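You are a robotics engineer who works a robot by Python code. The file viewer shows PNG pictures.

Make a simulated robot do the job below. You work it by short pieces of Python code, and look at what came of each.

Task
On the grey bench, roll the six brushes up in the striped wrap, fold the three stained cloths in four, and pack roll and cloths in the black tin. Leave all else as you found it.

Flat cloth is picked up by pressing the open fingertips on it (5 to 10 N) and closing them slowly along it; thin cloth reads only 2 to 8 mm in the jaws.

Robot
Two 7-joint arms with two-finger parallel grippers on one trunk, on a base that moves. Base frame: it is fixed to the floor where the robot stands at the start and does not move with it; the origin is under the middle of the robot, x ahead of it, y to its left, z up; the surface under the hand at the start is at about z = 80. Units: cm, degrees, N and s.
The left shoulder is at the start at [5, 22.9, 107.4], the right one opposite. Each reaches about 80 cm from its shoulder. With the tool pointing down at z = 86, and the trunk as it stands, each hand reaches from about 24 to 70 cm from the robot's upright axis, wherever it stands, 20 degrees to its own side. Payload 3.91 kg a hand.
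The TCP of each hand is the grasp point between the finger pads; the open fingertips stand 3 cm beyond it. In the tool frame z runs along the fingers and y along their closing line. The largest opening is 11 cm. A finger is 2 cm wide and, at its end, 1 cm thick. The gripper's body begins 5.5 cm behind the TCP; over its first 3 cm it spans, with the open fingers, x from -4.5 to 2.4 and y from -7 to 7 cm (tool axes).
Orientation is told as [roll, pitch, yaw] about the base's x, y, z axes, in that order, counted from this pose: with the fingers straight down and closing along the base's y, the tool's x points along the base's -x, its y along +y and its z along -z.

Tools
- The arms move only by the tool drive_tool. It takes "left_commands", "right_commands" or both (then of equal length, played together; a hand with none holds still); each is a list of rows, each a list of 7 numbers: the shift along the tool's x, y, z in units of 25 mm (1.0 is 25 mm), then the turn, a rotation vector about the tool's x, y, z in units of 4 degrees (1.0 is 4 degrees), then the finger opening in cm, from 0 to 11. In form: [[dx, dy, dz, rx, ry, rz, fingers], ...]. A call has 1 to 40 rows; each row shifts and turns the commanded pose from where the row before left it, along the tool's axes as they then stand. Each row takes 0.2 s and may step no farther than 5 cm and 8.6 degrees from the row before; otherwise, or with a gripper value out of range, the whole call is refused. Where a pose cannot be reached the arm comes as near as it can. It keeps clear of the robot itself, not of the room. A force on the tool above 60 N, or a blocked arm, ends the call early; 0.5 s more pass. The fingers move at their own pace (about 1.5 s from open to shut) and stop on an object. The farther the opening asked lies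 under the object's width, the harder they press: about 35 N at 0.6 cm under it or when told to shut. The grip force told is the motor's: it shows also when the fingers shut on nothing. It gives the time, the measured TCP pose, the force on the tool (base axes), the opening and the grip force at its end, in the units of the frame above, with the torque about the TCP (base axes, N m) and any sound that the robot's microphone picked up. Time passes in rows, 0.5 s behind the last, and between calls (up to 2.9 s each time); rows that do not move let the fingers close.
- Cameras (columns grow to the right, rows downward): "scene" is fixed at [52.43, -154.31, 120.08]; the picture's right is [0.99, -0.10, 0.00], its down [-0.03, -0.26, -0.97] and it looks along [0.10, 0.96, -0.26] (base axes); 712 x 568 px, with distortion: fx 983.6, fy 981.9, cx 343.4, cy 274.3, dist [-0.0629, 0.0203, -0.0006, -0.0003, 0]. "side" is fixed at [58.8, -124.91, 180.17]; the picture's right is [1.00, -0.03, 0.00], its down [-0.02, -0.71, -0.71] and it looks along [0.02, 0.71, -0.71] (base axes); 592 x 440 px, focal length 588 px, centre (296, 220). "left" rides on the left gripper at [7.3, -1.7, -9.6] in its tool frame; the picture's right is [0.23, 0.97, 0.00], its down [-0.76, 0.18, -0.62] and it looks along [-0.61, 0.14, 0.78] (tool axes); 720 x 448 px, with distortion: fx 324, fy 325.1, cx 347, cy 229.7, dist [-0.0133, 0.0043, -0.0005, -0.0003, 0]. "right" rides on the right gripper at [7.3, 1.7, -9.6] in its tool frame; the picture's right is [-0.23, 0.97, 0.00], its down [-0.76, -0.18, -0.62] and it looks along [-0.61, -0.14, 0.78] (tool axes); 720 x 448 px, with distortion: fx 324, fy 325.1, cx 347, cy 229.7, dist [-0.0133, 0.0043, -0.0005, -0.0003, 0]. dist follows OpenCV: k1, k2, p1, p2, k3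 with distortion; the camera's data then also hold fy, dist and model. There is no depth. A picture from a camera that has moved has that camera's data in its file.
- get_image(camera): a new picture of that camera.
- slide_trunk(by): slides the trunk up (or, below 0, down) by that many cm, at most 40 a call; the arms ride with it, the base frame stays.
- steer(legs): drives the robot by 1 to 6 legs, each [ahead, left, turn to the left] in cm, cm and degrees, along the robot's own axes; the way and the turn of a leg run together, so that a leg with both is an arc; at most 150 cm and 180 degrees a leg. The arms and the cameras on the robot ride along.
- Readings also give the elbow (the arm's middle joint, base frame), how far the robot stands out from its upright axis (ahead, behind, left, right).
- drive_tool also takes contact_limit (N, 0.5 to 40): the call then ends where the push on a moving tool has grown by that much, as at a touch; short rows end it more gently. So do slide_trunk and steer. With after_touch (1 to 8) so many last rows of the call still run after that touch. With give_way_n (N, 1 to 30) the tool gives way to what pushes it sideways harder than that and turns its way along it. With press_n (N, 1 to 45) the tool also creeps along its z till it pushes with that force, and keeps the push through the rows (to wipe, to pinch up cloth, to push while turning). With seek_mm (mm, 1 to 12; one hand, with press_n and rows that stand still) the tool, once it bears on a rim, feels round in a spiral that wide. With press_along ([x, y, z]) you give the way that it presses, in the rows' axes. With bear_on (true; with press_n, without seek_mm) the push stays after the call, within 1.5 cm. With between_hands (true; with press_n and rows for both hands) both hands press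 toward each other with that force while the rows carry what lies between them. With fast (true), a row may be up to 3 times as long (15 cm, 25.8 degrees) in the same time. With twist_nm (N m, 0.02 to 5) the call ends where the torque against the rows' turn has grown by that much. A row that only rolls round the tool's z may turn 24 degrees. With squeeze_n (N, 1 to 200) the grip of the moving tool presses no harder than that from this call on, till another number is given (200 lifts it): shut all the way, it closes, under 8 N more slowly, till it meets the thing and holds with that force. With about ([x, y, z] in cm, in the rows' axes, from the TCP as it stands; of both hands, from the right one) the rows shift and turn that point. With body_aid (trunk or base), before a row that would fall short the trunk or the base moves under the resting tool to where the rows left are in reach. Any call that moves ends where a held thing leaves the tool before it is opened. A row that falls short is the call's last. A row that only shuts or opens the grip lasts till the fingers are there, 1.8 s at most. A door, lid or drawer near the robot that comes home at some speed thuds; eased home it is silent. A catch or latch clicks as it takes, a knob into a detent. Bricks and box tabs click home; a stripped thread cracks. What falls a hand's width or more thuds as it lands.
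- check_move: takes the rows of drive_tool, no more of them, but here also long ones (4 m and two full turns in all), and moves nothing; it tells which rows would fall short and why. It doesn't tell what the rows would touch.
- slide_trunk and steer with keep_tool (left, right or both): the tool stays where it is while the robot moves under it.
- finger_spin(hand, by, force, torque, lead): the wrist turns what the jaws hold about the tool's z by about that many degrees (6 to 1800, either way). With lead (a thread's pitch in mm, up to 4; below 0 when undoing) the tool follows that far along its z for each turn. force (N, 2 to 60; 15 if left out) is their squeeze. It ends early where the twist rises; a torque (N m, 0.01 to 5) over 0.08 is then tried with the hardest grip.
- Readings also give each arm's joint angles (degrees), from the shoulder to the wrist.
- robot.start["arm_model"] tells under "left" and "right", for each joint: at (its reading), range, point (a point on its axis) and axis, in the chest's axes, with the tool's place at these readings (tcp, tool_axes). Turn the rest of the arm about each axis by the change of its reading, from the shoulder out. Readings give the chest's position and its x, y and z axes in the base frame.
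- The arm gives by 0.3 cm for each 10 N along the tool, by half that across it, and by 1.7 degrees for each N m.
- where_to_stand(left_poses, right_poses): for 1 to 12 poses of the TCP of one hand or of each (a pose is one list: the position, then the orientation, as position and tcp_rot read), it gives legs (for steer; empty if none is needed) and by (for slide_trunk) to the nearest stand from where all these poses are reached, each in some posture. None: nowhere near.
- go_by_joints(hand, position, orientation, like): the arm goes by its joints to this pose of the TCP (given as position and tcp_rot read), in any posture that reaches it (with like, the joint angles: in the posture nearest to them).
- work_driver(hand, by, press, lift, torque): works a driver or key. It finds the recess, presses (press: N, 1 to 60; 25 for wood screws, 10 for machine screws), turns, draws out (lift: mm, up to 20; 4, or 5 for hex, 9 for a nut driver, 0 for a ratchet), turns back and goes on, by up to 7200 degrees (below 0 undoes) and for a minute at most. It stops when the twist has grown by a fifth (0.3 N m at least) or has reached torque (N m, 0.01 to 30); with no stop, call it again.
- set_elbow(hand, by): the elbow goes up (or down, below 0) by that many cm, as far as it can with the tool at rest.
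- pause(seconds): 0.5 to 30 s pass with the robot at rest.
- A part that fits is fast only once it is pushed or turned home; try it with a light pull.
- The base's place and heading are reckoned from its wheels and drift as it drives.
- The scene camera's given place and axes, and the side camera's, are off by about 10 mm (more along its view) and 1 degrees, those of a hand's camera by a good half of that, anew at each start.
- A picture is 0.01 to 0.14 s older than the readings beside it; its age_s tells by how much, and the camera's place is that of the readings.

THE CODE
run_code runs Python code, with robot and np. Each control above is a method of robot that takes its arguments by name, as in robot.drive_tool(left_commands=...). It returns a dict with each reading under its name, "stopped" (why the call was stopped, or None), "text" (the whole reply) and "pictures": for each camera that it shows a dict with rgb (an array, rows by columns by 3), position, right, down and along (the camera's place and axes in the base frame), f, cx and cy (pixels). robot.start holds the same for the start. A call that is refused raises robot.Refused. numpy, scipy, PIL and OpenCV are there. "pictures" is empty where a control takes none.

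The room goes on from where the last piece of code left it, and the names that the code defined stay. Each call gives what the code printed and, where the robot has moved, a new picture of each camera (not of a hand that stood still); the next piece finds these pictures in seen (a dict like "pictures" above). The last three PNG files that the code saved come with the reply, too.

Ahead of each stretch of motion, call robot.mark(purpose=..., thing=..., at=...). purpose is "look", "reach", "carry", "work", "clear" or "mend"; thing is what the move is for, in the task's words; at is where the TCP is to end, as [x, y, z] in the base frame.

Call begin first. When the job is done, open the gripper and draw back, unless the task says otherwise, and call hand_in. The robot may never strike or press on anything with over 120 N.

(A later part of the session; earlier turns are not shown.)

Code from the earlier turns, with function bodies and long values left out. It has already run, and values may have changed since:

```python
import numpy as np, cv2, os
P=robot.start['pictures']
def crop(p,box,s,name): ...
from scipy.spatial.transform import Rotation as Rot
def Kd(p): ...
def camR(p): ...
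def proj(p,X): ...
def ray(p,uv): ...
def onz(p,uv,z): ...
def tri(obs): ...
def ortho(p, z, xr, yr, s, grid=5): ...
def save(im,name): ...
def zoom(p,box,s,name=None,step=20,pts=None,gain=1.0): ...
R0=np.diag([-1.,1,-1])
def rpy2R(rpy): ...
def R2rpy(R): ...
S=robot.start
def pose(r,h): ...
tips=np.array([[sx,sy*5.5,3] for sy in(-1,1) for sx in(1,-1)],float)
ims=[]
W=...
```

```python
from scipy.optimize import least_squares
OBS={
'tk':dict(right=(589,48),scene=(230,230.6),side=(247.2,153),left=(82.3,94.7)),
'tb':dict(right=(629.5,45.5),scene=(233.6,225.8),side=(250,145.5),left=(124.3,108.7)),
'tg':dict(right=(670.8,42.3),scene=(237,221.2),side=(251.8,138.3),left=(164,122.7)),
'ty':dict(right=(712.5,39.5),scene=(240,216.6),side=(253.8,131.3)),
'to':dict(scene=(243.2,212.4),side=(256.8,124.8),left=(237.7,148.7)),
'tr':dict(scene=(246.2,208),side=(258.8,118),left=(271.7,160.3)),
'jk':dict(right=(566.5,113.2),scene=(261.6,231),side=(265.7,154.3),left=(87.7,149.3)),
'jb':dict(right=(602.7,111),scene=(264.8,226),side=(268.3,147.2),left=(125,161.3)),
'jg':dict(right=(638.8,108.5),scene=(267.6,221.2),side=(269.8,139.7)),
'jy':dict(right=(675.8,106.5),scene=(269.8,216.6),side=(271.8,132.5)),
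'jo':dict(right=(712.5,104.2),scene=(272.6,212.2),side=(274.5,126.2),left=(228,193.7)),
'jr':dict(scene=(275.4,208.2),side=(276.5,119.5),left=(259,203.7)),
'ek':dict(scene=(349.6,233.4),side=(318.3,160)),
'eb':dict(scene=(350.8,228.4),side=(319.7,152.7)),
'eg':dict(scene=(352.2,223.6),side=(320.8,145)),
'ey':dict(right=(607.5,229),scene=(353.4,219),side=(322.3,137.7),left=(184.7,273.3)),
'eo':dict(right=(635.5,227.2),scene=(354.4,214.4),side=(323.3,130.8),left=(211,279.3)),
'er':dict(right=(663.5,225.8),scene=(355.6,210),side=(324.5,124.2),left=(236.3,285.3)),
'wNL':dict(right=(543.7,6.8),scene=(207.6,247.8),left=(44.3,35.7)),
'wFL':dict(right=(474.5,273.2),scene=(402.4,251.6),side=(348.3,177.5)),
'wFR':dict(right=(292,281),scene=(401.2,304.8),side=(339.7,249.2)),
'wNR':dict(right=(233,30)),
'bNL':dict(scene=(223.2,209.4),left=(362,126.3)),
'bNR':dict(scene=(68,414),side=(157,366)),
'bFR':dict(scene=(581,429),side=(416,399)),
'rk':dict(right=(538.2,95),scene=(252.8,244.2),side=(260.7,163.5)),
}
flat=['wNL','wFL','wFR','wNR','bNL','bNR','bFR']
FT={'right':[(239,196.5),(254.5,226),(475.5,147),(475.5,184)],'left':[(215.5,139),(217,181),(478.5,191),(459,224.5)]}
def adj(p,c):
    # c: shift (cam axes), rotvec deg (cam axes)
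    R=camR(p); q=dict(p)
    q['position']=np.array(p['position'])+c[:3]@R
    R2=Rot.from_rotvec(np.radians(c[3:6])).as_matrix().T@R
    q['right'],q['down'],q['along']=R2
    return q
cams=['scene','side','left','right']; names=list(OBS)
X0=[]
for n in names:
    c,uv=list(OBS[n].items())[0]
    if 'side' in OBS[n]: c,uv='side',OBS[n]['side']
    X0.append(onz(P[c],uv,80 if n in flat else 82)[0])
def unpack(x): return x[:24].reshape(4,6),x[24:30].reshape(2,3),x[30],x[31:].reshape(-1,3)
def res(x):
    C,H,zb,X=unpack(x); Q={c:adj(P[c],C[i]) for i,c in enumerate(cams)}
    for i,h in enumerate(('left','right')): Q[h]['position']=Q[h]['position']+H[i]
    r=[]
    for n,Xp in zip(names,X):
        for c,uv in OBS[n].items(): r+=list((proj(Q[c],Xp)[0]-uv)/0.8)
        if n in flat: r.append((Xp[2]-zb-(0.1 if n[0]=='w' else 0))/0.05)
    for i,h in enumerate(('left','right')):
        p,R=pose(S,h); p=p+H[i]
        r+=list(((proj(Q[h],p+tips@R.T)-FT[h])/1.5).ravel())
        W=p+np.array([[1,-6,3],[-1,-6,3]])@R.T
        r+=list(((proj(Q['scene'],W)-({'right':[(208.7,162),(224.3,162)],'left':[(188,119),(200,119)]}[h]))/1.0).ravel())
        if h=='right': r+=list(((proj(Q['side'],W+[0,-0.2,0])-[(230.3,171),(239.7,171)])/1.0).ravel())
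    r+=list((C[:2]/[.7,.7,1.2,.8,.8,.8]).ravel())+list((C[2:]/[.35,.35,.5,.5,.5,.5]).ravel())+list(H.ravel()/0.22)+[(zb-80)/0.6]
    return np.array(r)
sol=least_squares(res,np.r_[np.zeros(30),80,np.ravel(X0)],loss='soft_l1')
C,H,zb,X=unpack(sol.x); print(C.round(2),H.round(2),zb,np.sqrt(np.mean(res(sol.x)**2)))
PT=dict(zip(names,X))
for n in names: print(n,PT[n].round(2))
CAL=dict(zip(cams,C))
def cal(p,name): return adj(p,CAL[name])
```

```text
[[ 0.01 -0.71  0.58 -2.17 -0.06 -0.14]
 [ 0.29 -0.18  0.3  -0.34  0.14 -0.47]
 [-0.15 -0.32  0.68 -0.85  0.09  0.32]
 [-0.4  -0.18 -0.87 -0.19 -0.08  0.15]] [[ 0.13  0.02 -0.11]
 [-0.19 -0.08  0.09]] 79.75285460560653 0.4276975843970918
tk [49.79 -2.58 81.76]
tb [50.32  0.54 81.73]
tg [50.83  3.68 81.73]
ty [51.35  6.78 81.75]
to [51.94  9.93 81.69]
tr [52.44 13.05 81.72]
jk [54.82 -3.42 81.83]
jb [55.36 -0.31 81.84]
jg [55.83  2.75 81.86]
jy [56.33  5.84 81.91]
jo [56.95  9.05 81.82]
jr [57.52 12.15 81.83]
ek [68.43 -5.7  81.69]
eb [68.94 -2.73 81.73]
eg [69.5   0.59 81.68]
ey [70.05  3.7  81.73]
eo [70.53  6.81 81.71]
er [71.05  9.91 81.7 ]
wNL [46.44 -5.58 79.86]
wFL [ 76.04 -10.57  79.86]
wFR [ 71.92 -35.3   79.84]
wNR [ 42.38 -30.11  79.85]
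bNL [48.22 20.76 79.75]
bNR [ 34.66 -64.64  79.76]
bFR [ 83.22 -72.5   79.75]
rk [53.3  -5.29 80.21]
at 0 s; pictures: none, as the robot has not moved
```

```python
TH=np.radians(-9.35)
class BF: pass
B=BF(); B.R=Rot.from_euler('z',TH).as_matrix(); B.o=np.array([42.38,-17.52,79.75])
def toB(X): return (np.array(X,float)-B.o)@B.R
def frB(X): return np.array(X,float)@B.R.T+B.o
def camB(p):
    q=dict(p); q['position']=toB(p['position'])
    for k in('right','down','along'): q[k]=np.array(p[k])@B.R
    return q
PB={n:toB(PT[n]) for n in PT}
for n in PB: print(n,PB[n].round(2),end='; ')
FIX={c:camB(cal(P[c],c)) for c in('scene','side')}
def view(c,p=None):
    p=p or seen[c]
    if c in FIX:
        q=dict(FIX[c]); q['rgb']=p['rgb']; return q
    return camB(cal(p,c))
AM=S['arm_model']
def fk(h,q):
    m=AM[h]; R=np.eye(3); t=np.zeros(3); pts=[];axs=[]
    for i in range(7):
        a=np.array(m['axis'][i]);a/=np.linalg.norm(a); pt=np.array(m['point'][i])
        pts.append(R@pt+t); axs.append(R@a)
        Ri=Rot.from_rotvec(a*np.radians(q[i]-m['at'][i])).as_matrix()
        t=R@(pt-Ri@pt)+t; R=R@Ri
    return R@np.array(m['tcp'])+t, R@np.array(m['tool_axes']).T, np.array(pts),np.array(axs)
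def ik(h,p,R,q0,w=0.02,qn=None):
    rg=np.array(AM[h]['range']); qn=q0 if qn is None else qn
    def f(q):
        pp,RR,_,_=fk(h,q)
        return np.r_[(pp-p)*3,Rot.from_matrix(RR@R.T).as_rotvec()*60,(q[:3]-np.array(qn[:3]))*w]
    s=least_squares(f,np.clip(q0,rg[:,0]+3.1,rg[:,1]-3.1),bounds=(rg[:,0]+3,rg[:,1]-3))
    return s.x,np.linalg.norm(s.fun[:3])/3,np.degrees(np.linalg.norm(s.fun[3:6])/60)
def ori(yaw=0,tu=0,tv=0):
    # bench-frame tool orientation: yaw about z, then fingers tipped toward +u by tu and toward +v by tv
    return Rot.from_euler('y',-tu,degrees=True).as_matrix()@Rot.from_euler('x',tv,degrees=True).as_matrix()@Rot.from_euler('z',yaw,degrees=True).as_matrix()@R0
print()
qL=np.array(AM['left']['at'])
for ub,zc in((-28,107.4),(-28,115),(-30,112)):
  print('base',ub,zc)
  for nm,p,R in [('brush',(13,16,4),ori(0)),('red',(13,32,4),ori(0)),('place',(10,2,3),ori(-90)),('near',(4,7,3),ori(-90)),('near+30',(4,7,3),ori(-90,30)),('mid-35',(15,7,4),ori(-90,-35)),('far',(31,7,3),ori(-90)),('over',(0,7,5),ori(-90,30)),('teal',(40,25,3),ori(0,20)),('orange',(40,8,3),ori(0,25))]:
    pc=np.array(p)-[ub,0,zc-79.75]
    q,e1,e2=ik('left',pc,R,qL); print(' ',nm,q.round(0),round(e1,2),round(e2,1),'elbow',(fk('left',q)[2][3]+[ub,0,zc-79.75]).round(0))
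save(ortho(view('side',P['side']),0,(-10,55),(-55,45),11),'a.png')
```

```text
tk [ 4.88 15.95  2.01]; tb [ 4.9  19.11  1.98]; tg [ 4.89 22.29  1.98]; ty [ 4.9  25.44  2.  ]; to [ 4.97 28.64  1.94]; tr [ 4.96 31.8   1.97]; jk [ 9.99 15.93  2.08]; jb [10.01 19.09  2.09]; jg [ 9.98 22.19  2.11]; jy [ 9.97 25.32  2.16]; jo [10.06 28.58  2.07]; jr [10.12 31.74  2.08]; ek [23.79 15.89  1.94]; eb [23.81 18.91  1.98]; eg [23.82 22.27  1.93]; ey [23.86 25.43  1.98]; eo [23.82 28.58  1.96]; er [23.83 31.73  1.95]; wNL [ 2.06 12.44  0.11]; wFL [32.08 12.32  0.11]; wFR [ 32.03 -12.74   0.09]; wNR [  2.04 -12.42   0.1 ]; bNL [-0.45 38.72  0.  ]; bNR [ 4.000e-02 -4.775e+01  1.000e-02]; bFR [ 49.23 -47.61  -0.  ]; rk [ 8.79 13.84  0.46]; 
base -28 107.4
  brush [  96.   43. -106.  113.   89.  -78.   69.] 0.0 0.0 elbow [ 1. 43. 29.]
  red [  97.   68. -107.  112.   88.  -79.   44.] 0.0 0.0 elbow [-10.  51.  29.]
  place [  93.   19. -104.  107.   89.  -77.   -2.] 0.0 0.0 elbow [ 7. 31. 29.]
  near [  94.   29. -106.  125.   85.  -76.    6.] 0.0 0.0 elbow [ 5. 36. 29.]
  near+30 [  90.   24. -110.  139.   47.  -92.   30.] 0.0 0.0 elbow [ 6. 34. 27.]
  mid-35 [  88.   16. -103.   71.  121.  -98.  -37.] 0.0 0.0 elbow [ 7. 30. 26.]
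  far [  89.    9. -100.   52.   96.  -81.  -47.] 0.0 0.0 elbow [ 8. 26. 27.]
  over [  92.   16. -108.  141.   57.  -97.   37.] 1.43 3.4 elbow [ 7. 30. 28.]
  teal [  88.   26. -102.   50.   88.  -61.   26.] 0.0 0.0 elbow [ 6. 35. 26.]
  orange [  87.    8. -101.   48.   77.  -61.   46.] 0.01 0.0 elbow [ 8. 25. 25.]
base -28 115
  brush [  88.   41. -111.  109.   81.  -70.   70.] 0.0 0.0 elbow [ 2. 42. 34.]
  red [  90.   65. -113.  108.   82.  -68.   45.] 0.0 0.0 elbow [-8. 50. 34.]
  place [  85.   17. -109.  103.   80.  -72.   -2.] 0.0 0.0 elbow [ 7. 30. 32.]
  near [  85.   27. -112.  120.   73.  -72.    6.] 0.0 0.0 elbow [ 5. 35. 32.]
  near+30 [  78.   23. -118.  132.   33.  -89.   30.] 0.0 0.0 elbow [ 5. 34. 28.]
  mid-35 [  81.   13. -105.   64.  116.  -93.  -42.] 0.0 0.0 elbow [ 7. 28. 30.]
  far [  81.    6. -102.   45.   93.  -74.  -50.] 0.01 0.0 elbow [ 8. 24. 30.]
  over [  79.   20. -118.  139.   34.  -96.   37.] 0.0 0.0 elbow [ 6. 32. 29.]
  teal [  80.   22. -103.   42.   88.  -54.   24.] 0.0 0.0 elbow [ 6. 33. 30.]
  orange [  79.    4. -102.   39.   75.  -54.   43.] 0.01 0.0 elbow [ 7. 23. 29.]
base -30 112
  brush [  91.   40. -108.  106.   85.  -73.   67.] 0.0 0.0 elbow [-0. 42. 32.]
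  red [  92.   63. -110.  105.   86.  -72.   42.] 0.0 0.0 elbow [-9. 50. 32.]
  place [  88.   17. -106.  101.   85.  -74.   -6.] 0.0 0.0 elbow [ 5. 30. 31.]
  near [  89.   28. -109.  119.   79.  -73.    3.] 0.0 0.0 elbow [ 3. 36. 31.]
  near+30 [  84.   25. -114.  133.   39.  -87.   27.] 0.0 0.0 elbow [ 4. 34. 28.]
  mid-35 [  83.   12. -104.   60.  117.  -97.  -43.] 0.0 0.0 elbow [ 5. 27. 28.]
  far [  83.    2. -100.   37.   94.  -78.  -55.] 0.01 0.0 elbow [ 6. 22. 28.]
  over [  85.   22. -114.  140.   41.  -94.   34.] 0.0 0.0 elbow [ 4. 33. 29.]
  teal [  82.   18. -100.   33.   91.  -57.   17.] 0.01 0.0 elbow [ 5. 31. 28.]
  orange [ 80.  -0. -99.  29.  79. -56.  35.] 0.01 0.0 elbow [ 6. 21. 27.]
at 0 s; pictures: a.png
```

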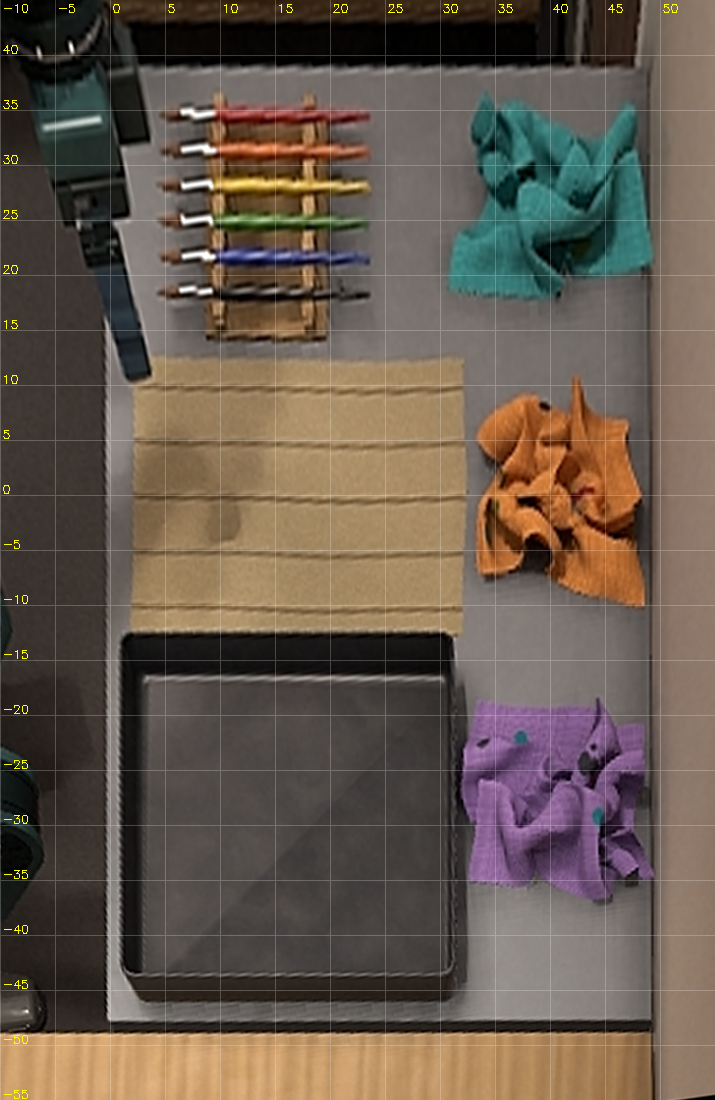

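```python
tgt=frB([-28,0,0])[:2]; th=-9.35
d=Rot.from_euler('z',-th/2,degrees=True).as_matrix()[:2,:2]@tgt
print(tgt,d)
endL=Rot.from_euler('z',th,degrees=True).as_matrix()@np.array(S['left_position'])+[tgt[0],tgt[1],0]
robot.mark(purpose='reach',thing='brushes',at=endL.round(1).tolist())
r=robot.steer(legs=[[float(d[0]),float(d[1]),th]])
print(r['text'])
print(toB(r['chest position']),toB(r['left_position']),toB(r['right_position']))
LAST=r
```

```text
[ 14.75199919 -12.9709813 ] [ 15.76010208 -11.72548585]
time_s: 1.9
left_position: [60.87, -1.47, 100.47]
left_tcp_rot: [-0.2, 0.3, -9.7]
left_ft_force: [0.1, -0.1, -0.1]
left_wrist_torque: [0.0, 0.02, 0.0]
left_grip_width: 10.99
left_grip_force: 0.0
left_joint angles: [110.1, 44.2, -93.9, 102.6, 106.6, -96.6, 58.5]
left_elbow: [48.09, 25.5, 115.4]
right_position: [59.26, -41.88, 100.31]
right_tcp_rot: [0.2, 0.2, -9.1]
right_ft_force: [0.1, 0.0, -0.2]
right_wrist_torque: [0.0, 0.01, 0.0]
right_grip_width: 10.99
right_grip_force: 0.1
right_joint angles: [108.5, 42.9, -94.9, 90.8, -76.0, 97.5, -131.9]
right_elbow: [34.99, -59.11, 114.91]
trunk travel left (down, up): [-29.4, 20.9]
robot x, y, heading: [14.48, -12.59, -9.5]
stands out: [54.0, 30.0, 49.0, 49.0]
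chest position: [14.33, -12.64, 107.43]
chest axes: [[0.987, -0.161, -0.0002], [0.161, 0.987, 0.0001], [0.0002, -0.0001, 1.0]]
[-28.4701655    0.25802391  27.68      ] [15.63678517 18.84074174 20.72      ] [ 20.6133839  -21.29395229  20.56      ]
at 2 s; pictures: scene, right, left, side
```

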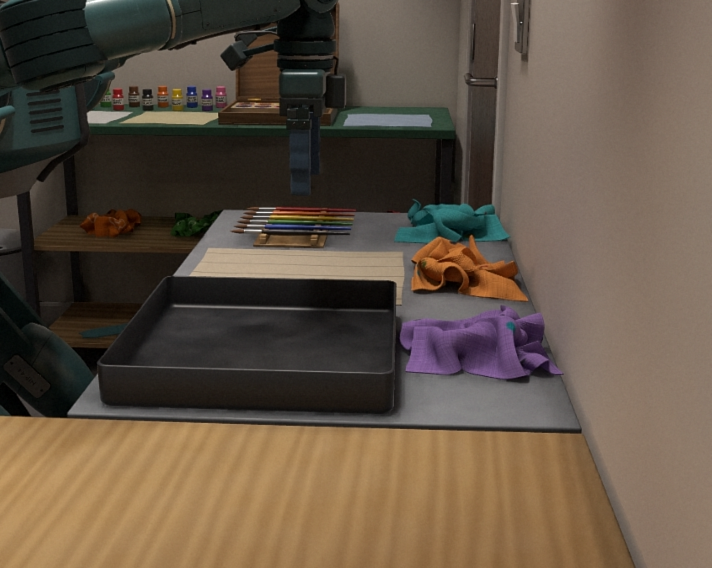

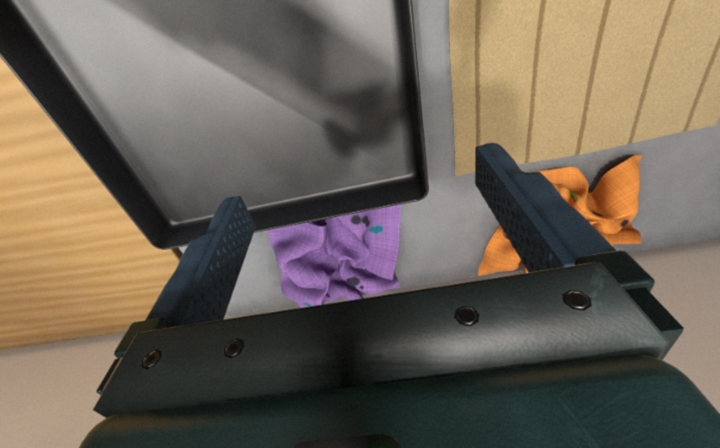

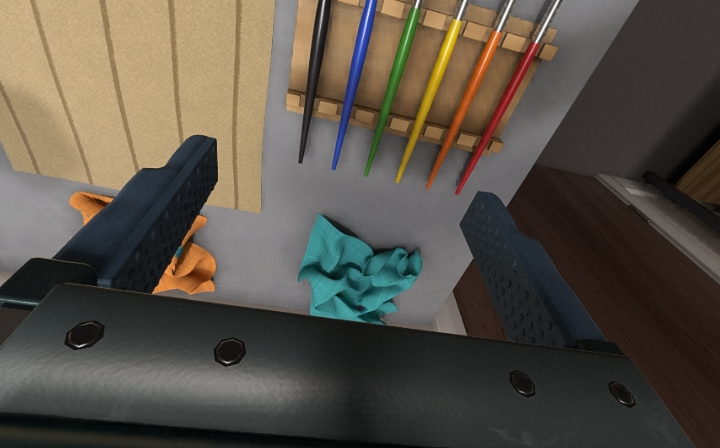

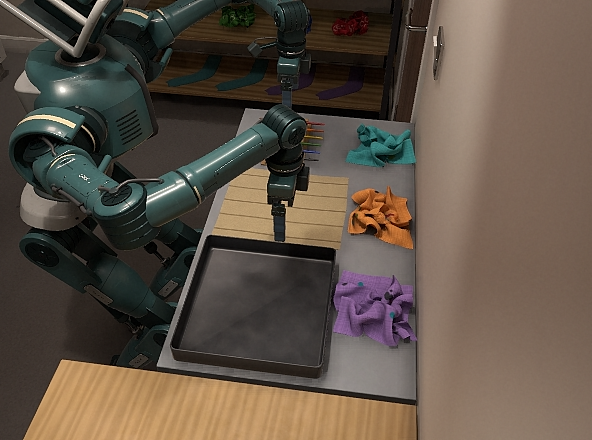

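```python
V1={c:view(c) for c in cams}; V0={c:view(c,P[c]) for c in cams}; RAW1=dict(seen)
pts=np.array([PB[n] for n in names])
zoom(V1['left'],(230,0,590,340),3,'a.png',pts=pts)
zoom(V1['right'],(250,120,670,320),3,'b.png',pts=pts)
for c in('left','right'):
    print(c,{n:proj(V1[c],PB[n])[0].round(1).tolist() for n in names if n[0] in'ew' or n in('jr','jo','jy')})
```

```text
left {'jy': [453.0, 22.8], 'jo': [493.1, 35.3], 'jr': [530.7, 47.0], 'ek': [299.0, 164.5], 'eb': [330.2, 171.0], 'eg': [364.2, 177.5], 'ey': [395.1, 184.2], 'eo': [425.2, 189.7], 'er': [454.3, 195.5], 'wNL': [290.6, -201.2], 'wFL': [260.2, 215.3], 'wFR': [15.0, 172.6], 'wNR': [-268.0, -411.5]}
right {'jy': [1329.6, -407.0], 'jo': [1425.9, -435.2], 'jr': [1531.4, -467.3], 'ek': [840.7, 19.2], 'eb': [892.8, 7.2], 'eg': [954.7, -8.3], 'ey': [1011.2, -20.5], 'eo': [1068.6, -34.3], 'er': [1127.4, -47.7], 'wNL': [1077.0, -603.1], 'wFL': [712.0, 126.9], 'wFR': [451.7, 177.7], 'wNR': [441.1, -332.1]}
at 2 s; pictures: a.png, b.png
```

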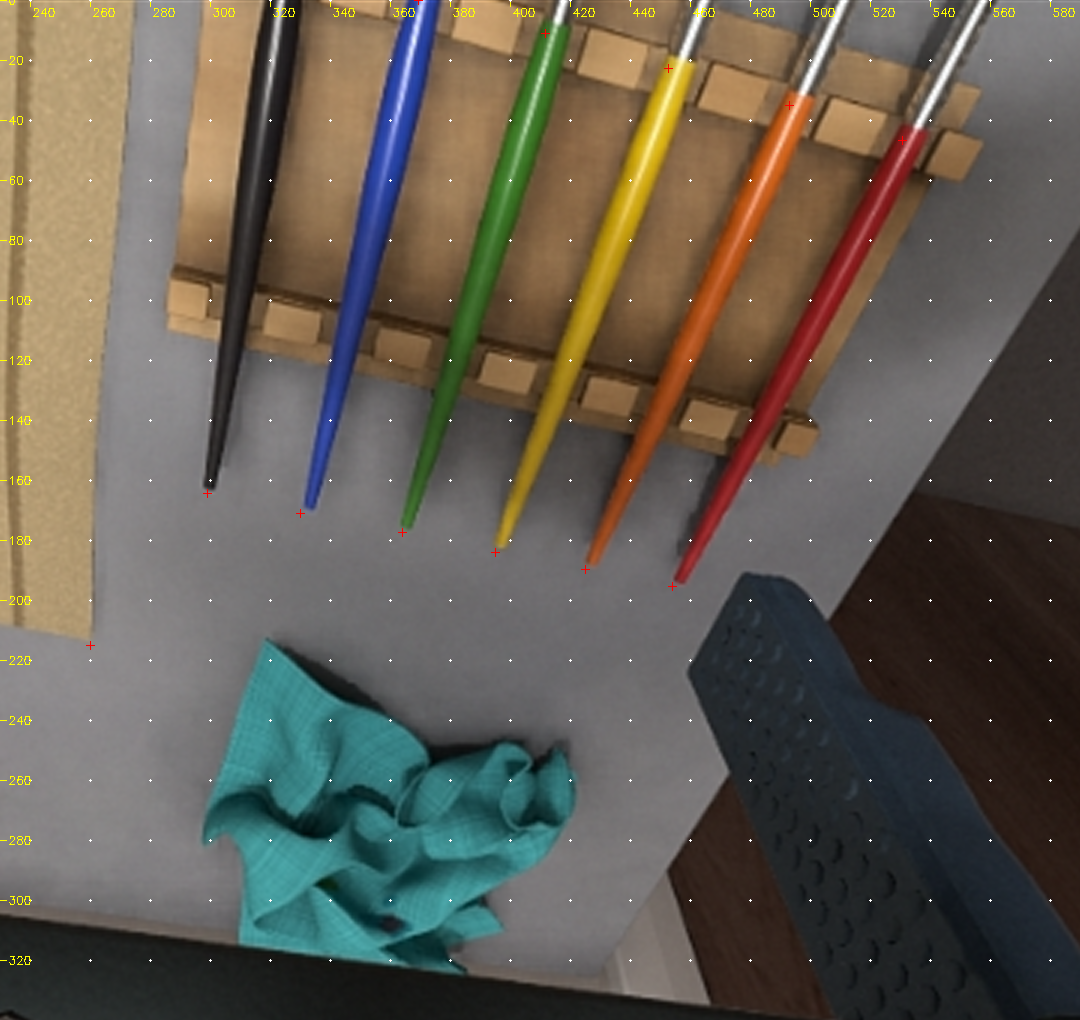

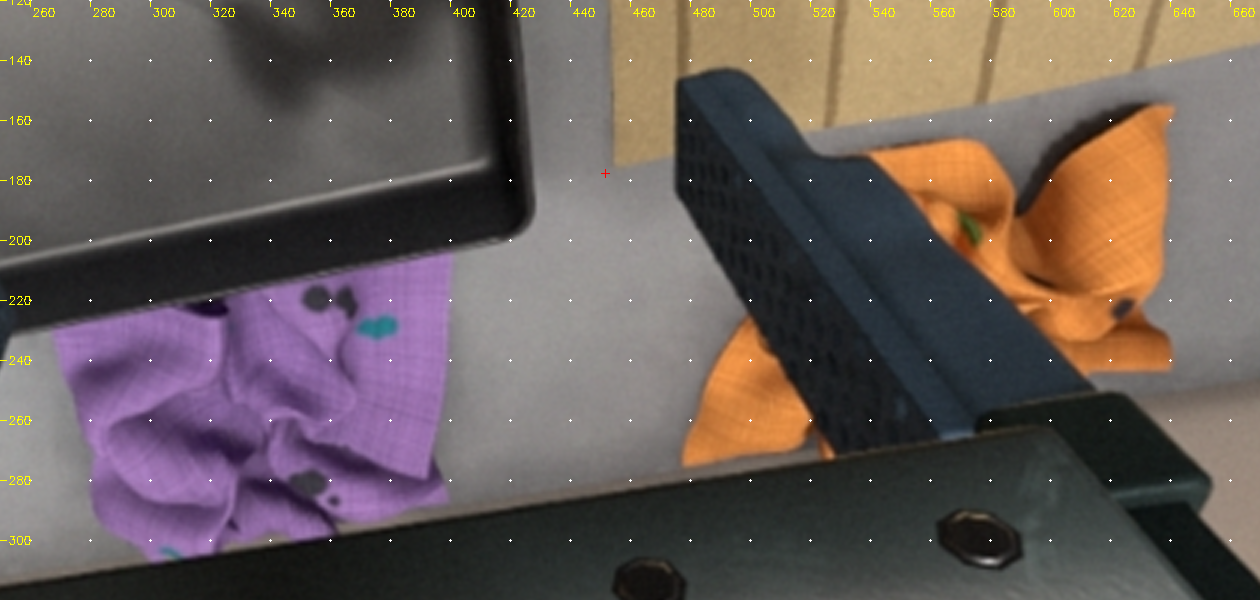

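```python
B.o=frB([-0.22,0.22,0])
from scipy.interpolate import CubicHermiteSpline, PchipInterpolator
def ang_of(R,ref=0):
    a=Rot.from_matrix(R@R0.T).as_euler('zxy',degrees=True)  # extrinsic z, x, y
    yaw=a[0]+360*np.round((ref-a[0])/360)
    return np.array([yaw,-a[2],a[1]])
YAW={'left':0.,'right':0.}; GRIP={'left':11.,'right':11.}
def state(h,r=None):
    r=r or LAST
    p,R=pose(r,h); Rb=B.R.T@R
    return np.r_[toB(p)+3*Rb[:,2],ang_of(Rb,YAW[h]),GRIP[h]]
def tcp(s):
    R=ori(*s[3:6]); return np.array(s[:3])-3*R[:,2],R
def at(s): return frB(tcp(s)[0]).round(1).tolist()
def fill(s0,wps):
    out=[np.array(s0,float)]
    for w in wps:
        w=list(w)+[None]*(7-len(w))
        out.append(np.array([out[-1][i] if w[i] is None else w[i] for i in range(7)],float))
    return np.array(out)
def rows_of(T):
    rows=[]
    for a,b in zip(T[:-1],T[1:]):
        pa,Ra=tcp(a);pb,Rb=tcp(b)
        rows.append(np.r_[Ra.T@(pb-pa)/2.5,np.degrees(Rot.from_matrix(Ra.T@Rb).as_rotvec())/4,np.clip(b[6],0,11)])
    return np.array(rows)
def plan(paths,n=None,v=3.5,w=7.0,start=None,stepgrip=False):
    # paths: hand -> waypoints (u,v,z of fingertips,yaw,tu,tv,opening), same count; n: rows per leg
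    W={h:fill((start or {}).get(h,state(h)),paths[h]) for h in paths}
    m=len(next(iter(W.values())))-1
    nn=[]
    for i in range(m):
        k=1
        for h in W:
            rr=rows_of(W[h][i:i+2])[0]
            k=max(k,np.linalg.norm(rr[:3])*2.5/v,np.linalg.norm(rr[3:6])*4/w)
        nn.append(int(np.ceil(k))+(1 if (i==0 or i==m-1) else 0) if (n is None or n[i] is None) else n[i])
    for it in range(40):
        t=np.r_[0,np.cumsum(nn)]; out={};TT={};bad=None
        for h in W:
            d=PchipInterpolator(t,W[h][:,:6]).derivative()(t) if m>1 else np.zeros((2,6))
            d[0]=0.4*(W[h][1,:6]-W[h][0,:6])/nn[0]; d[-1]=0.3*(W[h][-1,:6]-W[h][-2,:6])/nn[-1]
            tt=np.arange(t[-1]+1)
            T=CubicHermiteSpline(t,W[h][:,:6],d)(tt)
            g=np.interp(tt,t,W[h][:,6]) if not stepgrip else W[h][np.searchsorted(t,tt),6]
            TT[h]=np.c_[T,g]; out[h]=rows_of(TT[h])
            ov=np.maximum(np.linalg.norm(out[h][:,:3],axis=1)*2.5/4.9,np.linalg.norm(out[h][:,3:6],axis=1)*4/8.5)
            if ov.max()>1: bad=np.searchsorted(t,ov.argmax()+1)-1
        if bad is None: break
        nn[bad]+=1
    return out,TT
def brief(r,hs=('left','right')):
    for h in hs:
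        print(h,state(h,r).round(2).tolist(),'w',r[h+'_grip_width'],'gf',r[h+'_grip_force'],'F',(np.array(r[h+'_ft_force'])@B.R).round(1).tolist(),'q',np.round(r[h+'_joint angles']).astype(int).tolist())
    extra=[l for l in r['text'].split('\n') if not l.startswith(('left_','right_','time_s','trunk travel','robot x','stands out','chest'))]
    print('t',r['time_s'],'stopped',r['stopped'],extra)
def run(rows,TT=None,quiet=False,**kw):
    global LAST
    N=len(next(iter(rows.values())))
    assert N<=40,N
    r=robot.drive_tool(**{h+'_commands':np.array(rows[h]).round(4).tolist() for h in rows},**kw)
    LAST=r
    for h in rows:
        GRIP[h]=float(rows[h][-1][6])
        if TT is not None: YAW[h]=TT[h][-1][3]
    if not quiet or r['stopped']: brief(r,list(rows))
    return r
def go(paths,n=None,v=3.5,w=7.0,stepgrip=False,**kw):
    rows,TT=plan(paths,n,v,w,stepgrip=stepgrip); return run(rows,TT,**kw)
def chk(paths,n=None,v=3.5,w=7.0):
    rows,TT=plan(paths,n,v,w)
    r=robot.check_move(**{h+'_commands':np.array(rows[h]).round(4).tolist() for h in rows})
    print(len(next(iter(rows.values()))),'rows:',r['text']); return r
def grip(d,k=1,**kw): return run({h:[[0,0,0,0,0,0,d[h]]]*k for h in d},**kw)
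def mark(p,t,s): robot.mark(purpose=p,thing=t,at=at(s))
print(state('left'),state('right'))
BV=[15.92,19.08,22.24,25.40,28.57,31.73]; BN=['black','blue','green','yellow','orange','red']
w=[14.2,BV[0],4.0,0,0,0,2.2]
chk({'left':[w]},n=[8])
mark('reach','black brush',[14.2,BV[0],1.45,0,0,0])
go({'left':[w]},n=[8]);
```

```text
[15.8410137  18.61036594 17.7200594  -0.3499973  -0.30121611 -0.19816369
 11.        ] [ 20.82286642 -21.50352613  17.56003655   0.24999999  -0.20087076
   0.19912544  11.        ]
8 rows: every row is in reach
left [14.26, 15.88, 3.95, -0.25, -0.2, 0.1, 2.2] w 2.21 gf 0.0 F [-0.0, 0.1, 0.3] q [96, 42, -101, 110, 92, -82, 67]
t 4.0 stopped None ["left joints allow a turn about the tool's z of: [230.0, -100.0]"]
at 4 s; pictures: scene, left, side
```

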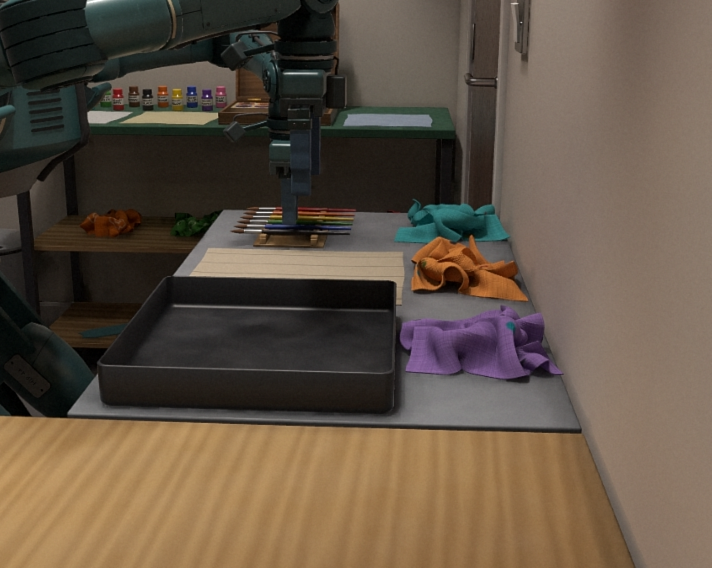

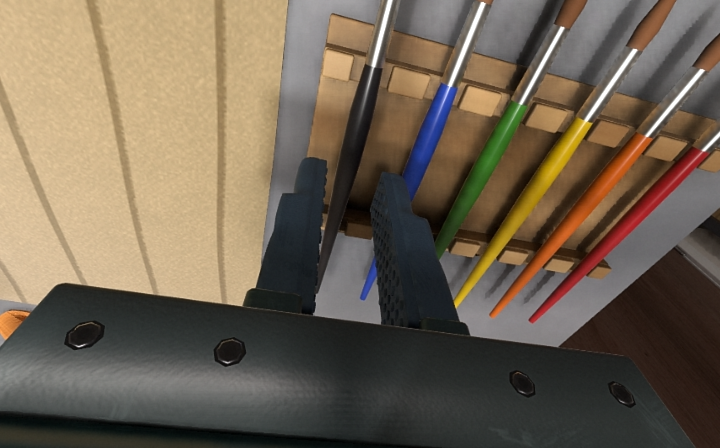

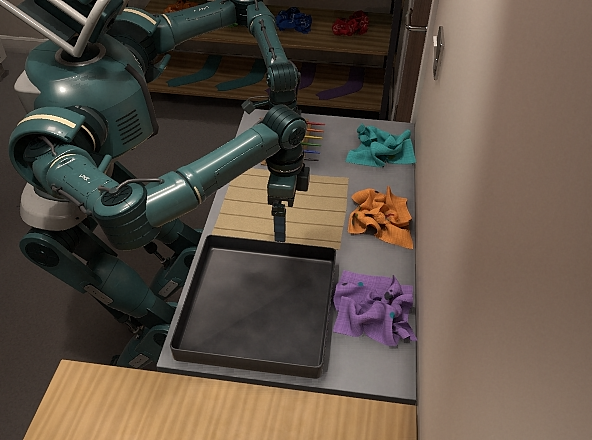

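```python
def ftips(h,r=None,op=None):
    r=r or LAST; s=state(h,r); p,R=tcp(s); o=(r[h+'_grip_width'] if op is None else op)/2
    return p+np.array([[sx,sy*o,3] for sy in(-1,1) for sx in(1,-1)])@R.T
L=view('left')
pts=np.vstack([[[10.0,v,2.08] for v in BV],[[23.85,v,1.96] for v in BV],ftips('left')])
zoom(L,(280,40,720,330),2.6,'a.png',pts=pts,gain=1.3);
# where the junction points are, seen from here
ob=[(372,67),(448,86),(518,104),(583,120),(645,136),(702,150)]
print(onz(L,ob,2.3).round(2))
print(onz(L,[(362,299),(492,317),(531,321)],1.96).round(2))
```

```text
[[ 9.92 15.74  2.3 ]
 [ 9.92 18.87  2.3 ]
 [ 9.93 21.99  2.3 ]
 [ 9.91 25.08  2.3 ]
 [ 9.92 28.27  2.3 ]
 [ 9.91 31.38  2.3 ]]
[[23.84 18.93  1.96]
 [23.85 28.54  1.96]
 [23.7  31.59  1.96]]
at 4 s; pictures: a.png
```

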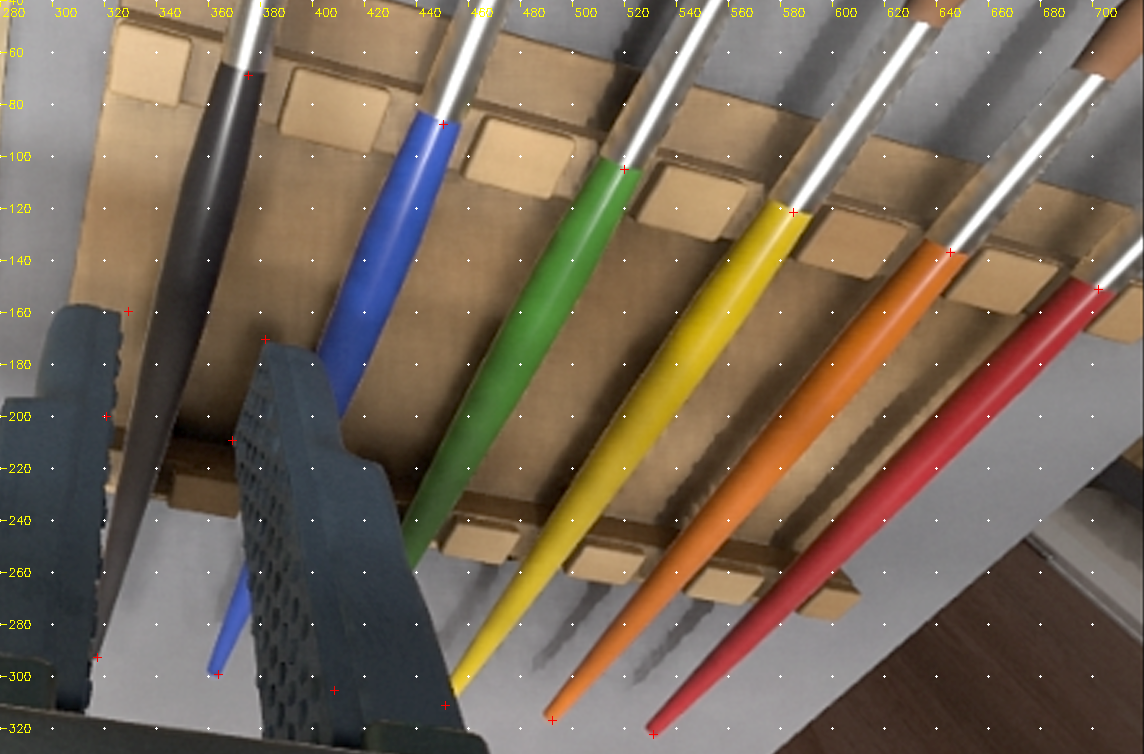

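```python
go({'left':[[14.2,15.85,1.45,0,0,0,2.2]]},n=[3],quiet=True)
r=grip({'left':0},squeeze_n=15)
assert 0.5<r['left_grip_width']<1.3
mark('carry','black brush',[8.6,0.1,0.45,-90,0,0])
go({'left':[[14.2,15.85,4.2,0,0,0],[9.2,1.5,4.0,-84],[8.6,0.1,1.2,-90]]},n=[3,13,4],w=8);
```

```text
left [14.15, 15.86, 1.54, 0.25, 0.4, -0.3, 0.0] w 0.89 gf 16.0 F [-0.0, 0.2, 0.3] q [94, 42, -102, 110, 89, -79, 68]
t 6.1 stopped None ["left joints allow a turn about the tool's z of: [240.0, -100.0]"]
left [8.7, 0.09, 1.13, -89.95, -0.2, 0.1, 0.0] w 0.86 gf 16.0 F [-0.2, 0.1, 0.1] q [92, 16, -100, 107, 89, -80, 1]
t 10.7 stopped None ["left joints allow a turn about the tool's z of: [170.0, -170.0]"]
at 11 s; pictures: scene, left, side
```

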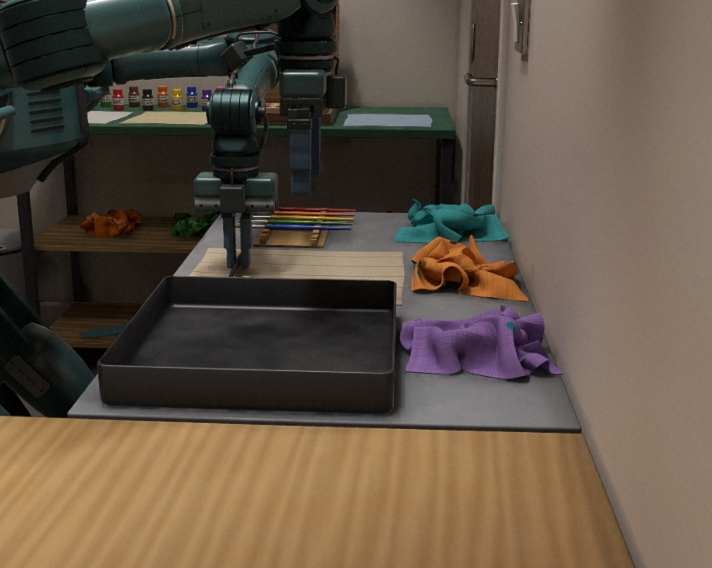

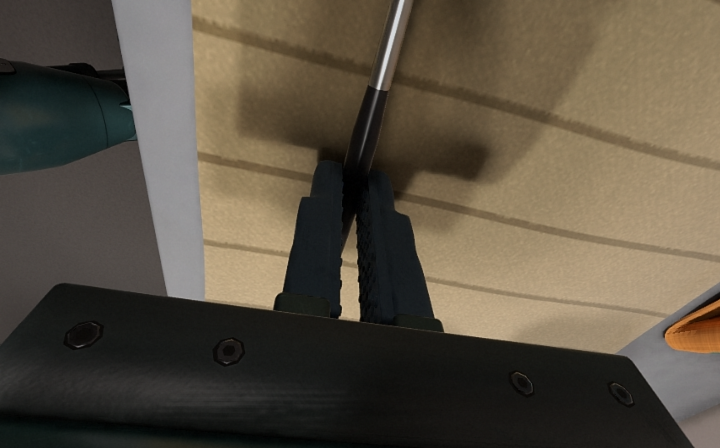

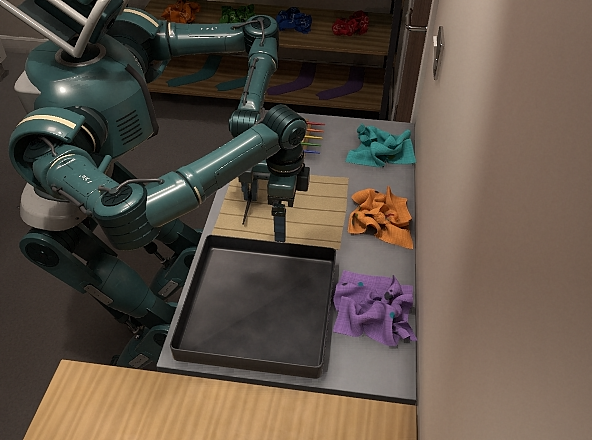

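```python
r=go({'left':[[8.6,0.1,0.1,-90,0,0]]},n=[6],contact_limit=2.5)
r=grip({'left':2.2})
mark('reach','blue brush',[14.2,BV[1],1.45,0,0,0])
go({'left':[[8.7,0.3,4.0,-86],[14.0,BV[1]-0.6,4.6,-4],[14.2,BV[1]-0.07,1.45,0]]},n=[3,12,4],w=8);
zoom(view('side'),(200,140,360,260),5,'a.png');
```

```text
left [8.6, 0.12, 0.42, -89.95, -0.2, 0.1, 0.0] w 0.86 gf 16.4 F [0.5, 0.4, 0.9] q [91, 16, -101, 107, 88, -80, 1]
t 12.4 stopped stopped in row 6 (left hand): the force on the tool changed by as much as was asked; the commanded pose now lies on the row's line, as far along as the tool got ["left joints allow a turn about the tool's z of: [170.0, -170.0]", "stopped in row 6 (left hand): the force on the tool changed by as much as was asked; the commanded pose now lies on the row's line, as far along as the tool got"]
left [8.6, 0.12, 0.43, -89.95, -0.2, 0.1, 2.2] w 2.16 gf 0.0 F [0.4, -0.0, 0.4] q [91, 16, -101, 107, 88, -80, 1]
t 13.1 stopped None ["left joints allow a turn about the tool's z of: [170.0, -170.0]"]
left [14.23, 19.01, 1.44, -0.25, 0.1, -0.0, 2.2] w 2.16 gf 0.0 F [-0.2, 0.1, 0.2] q [93, 48, -102, 111, 88, -80, 63]
t 17.6 stopped None ["left joints allow a turn about the tool's z of: [230.0, -110.0]"]
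at 18 s; pictures: scene, left, side, a.png
```

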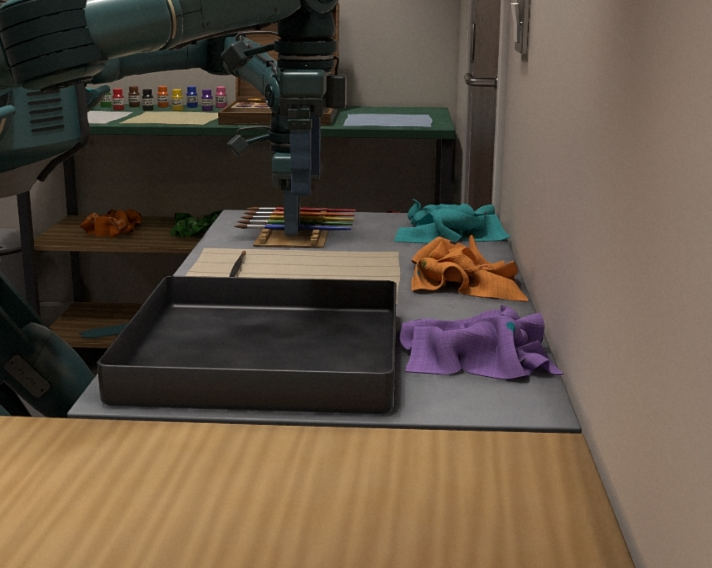

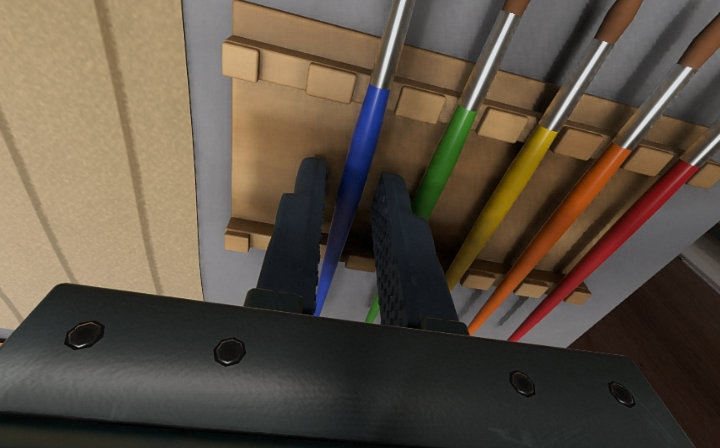

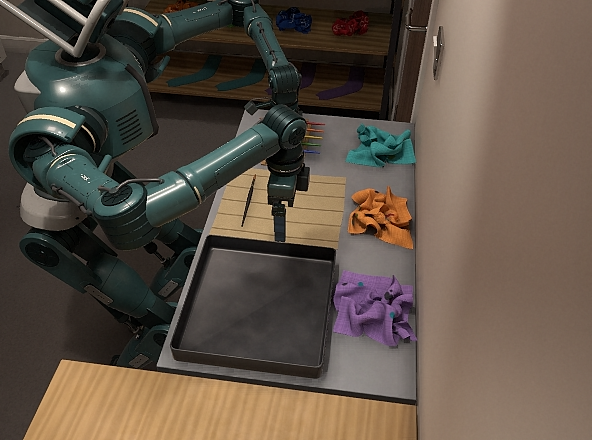

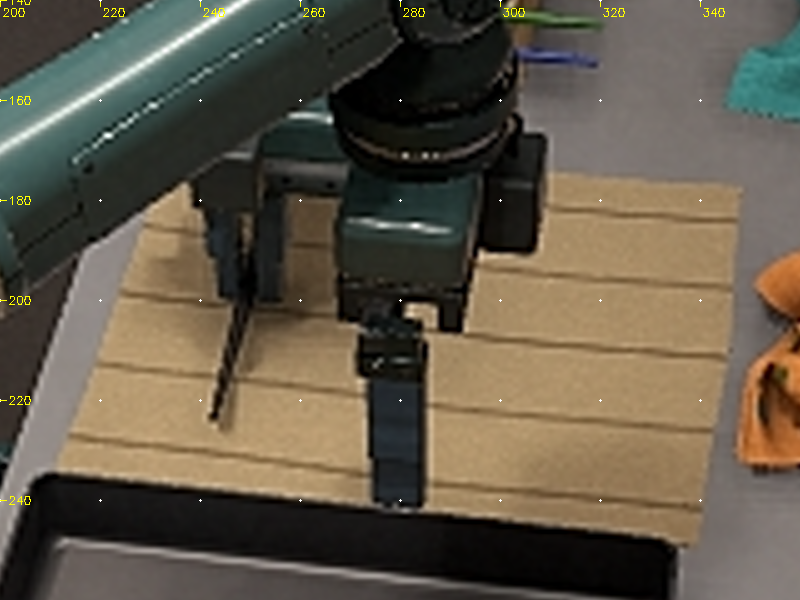

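```python
def fresh(c): 
    g=robot.get_image(camera=c); return view(c,g['pictures'][c])
def top(c='side',z=0.2,xr=(-4,40),yr=(-18,18),s=24,p=None,name='a.png',grid=2):
    im=ortho(p or view(c),z,xr,yr,s,grid); 
    if name: save(im,name)
    return im
top(z=0.6);
```

```text
at 18 s; pictures: a.png
```

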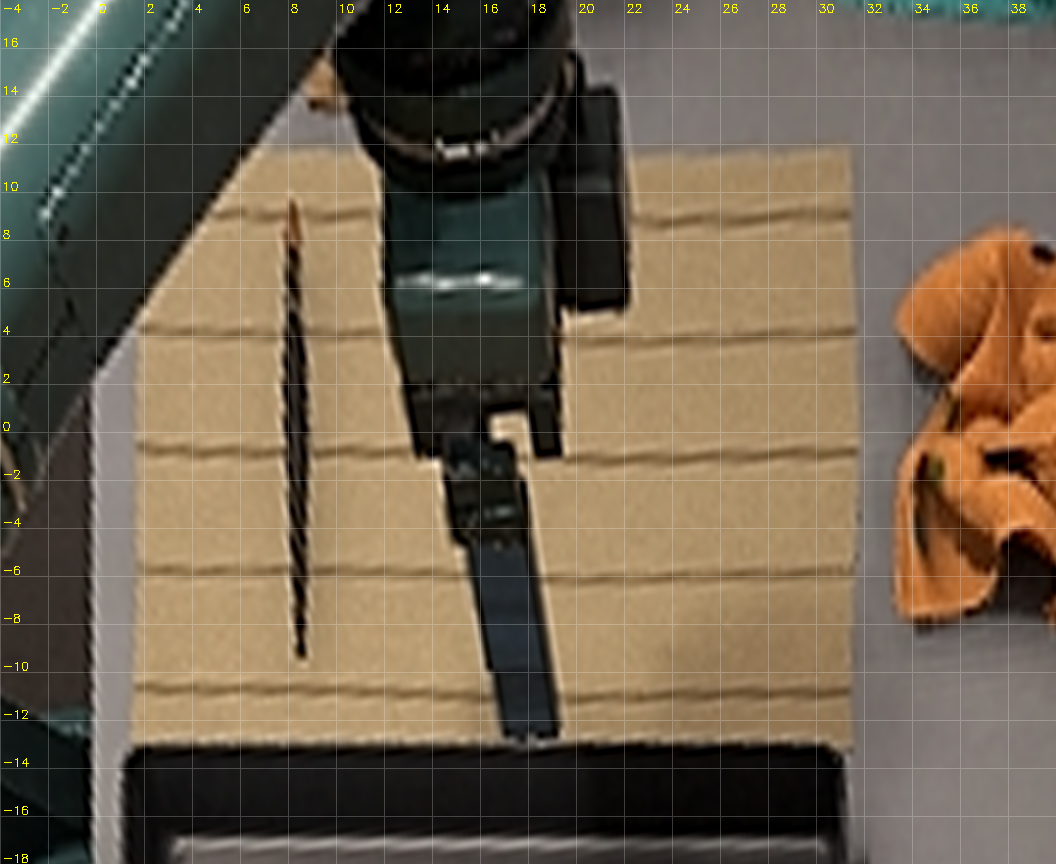

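```python
def brush(i,u,v=-0.05,z=1.5,nxt=True):
    r=grip({'left':0},squeeze_n=15,quiet=True)
    print('grip',r['left_grip_width'])
    assert 0.6<r['left_grip_width']<1.2
    mark('carry',BN[i]+' brush',[u,v,z,-90,0,0])
    r=go({'left':[[14.2,BV[i]-0.2,4.6,0,0,0],[u+0.5,v+1.5,4.3,-85],[u,v,z,-90]]},n=[3,12,4],w=8)
    assert not r['stopped']
    grip({'left':2.2},quiet=True)
    if nxt:
        mark('reach',BN[i+1]+' brush',[14.2,BV[i+1],1.45,0,0,0])
        go({'left':[[u+0.1,v+0.5,4.0,-85],[14.0,BV[i+1]-0.6,4.6,-4],[14.2,BV[i+1]-0.07,1.45,0]]},n=[2,12,4],w=8)
brush(1,9.5)
top(z=0.6,p=fresh('side'));
```

```text
grip 0.84
left [9.53, -0.09, 1.56, -89.75, -0.0, 0.3, 0.0] w 0.84 gf 17.5 F [-0.1, 0.2, -0.1] q [92, 16, -100, 105, 90, -81, 0]
t 23.6 stopped None ["left joints allow a turn about the tool's z of: [170.0, -170.0]"]
left [14.21, 22.17, 1.3, -0.25, -0.2, -0.1, 2.2] w 2.24 gf 0.0 F [-0.2, -0.0, 0.2] q [93, 52, -102, 111, 89, -80, 58]
t 28.5 stopped None ["left joints allow a turn about the tool's z of: [230.0, -110.0]"]
at 28 s; pictures: scene, left, side, a.png
```

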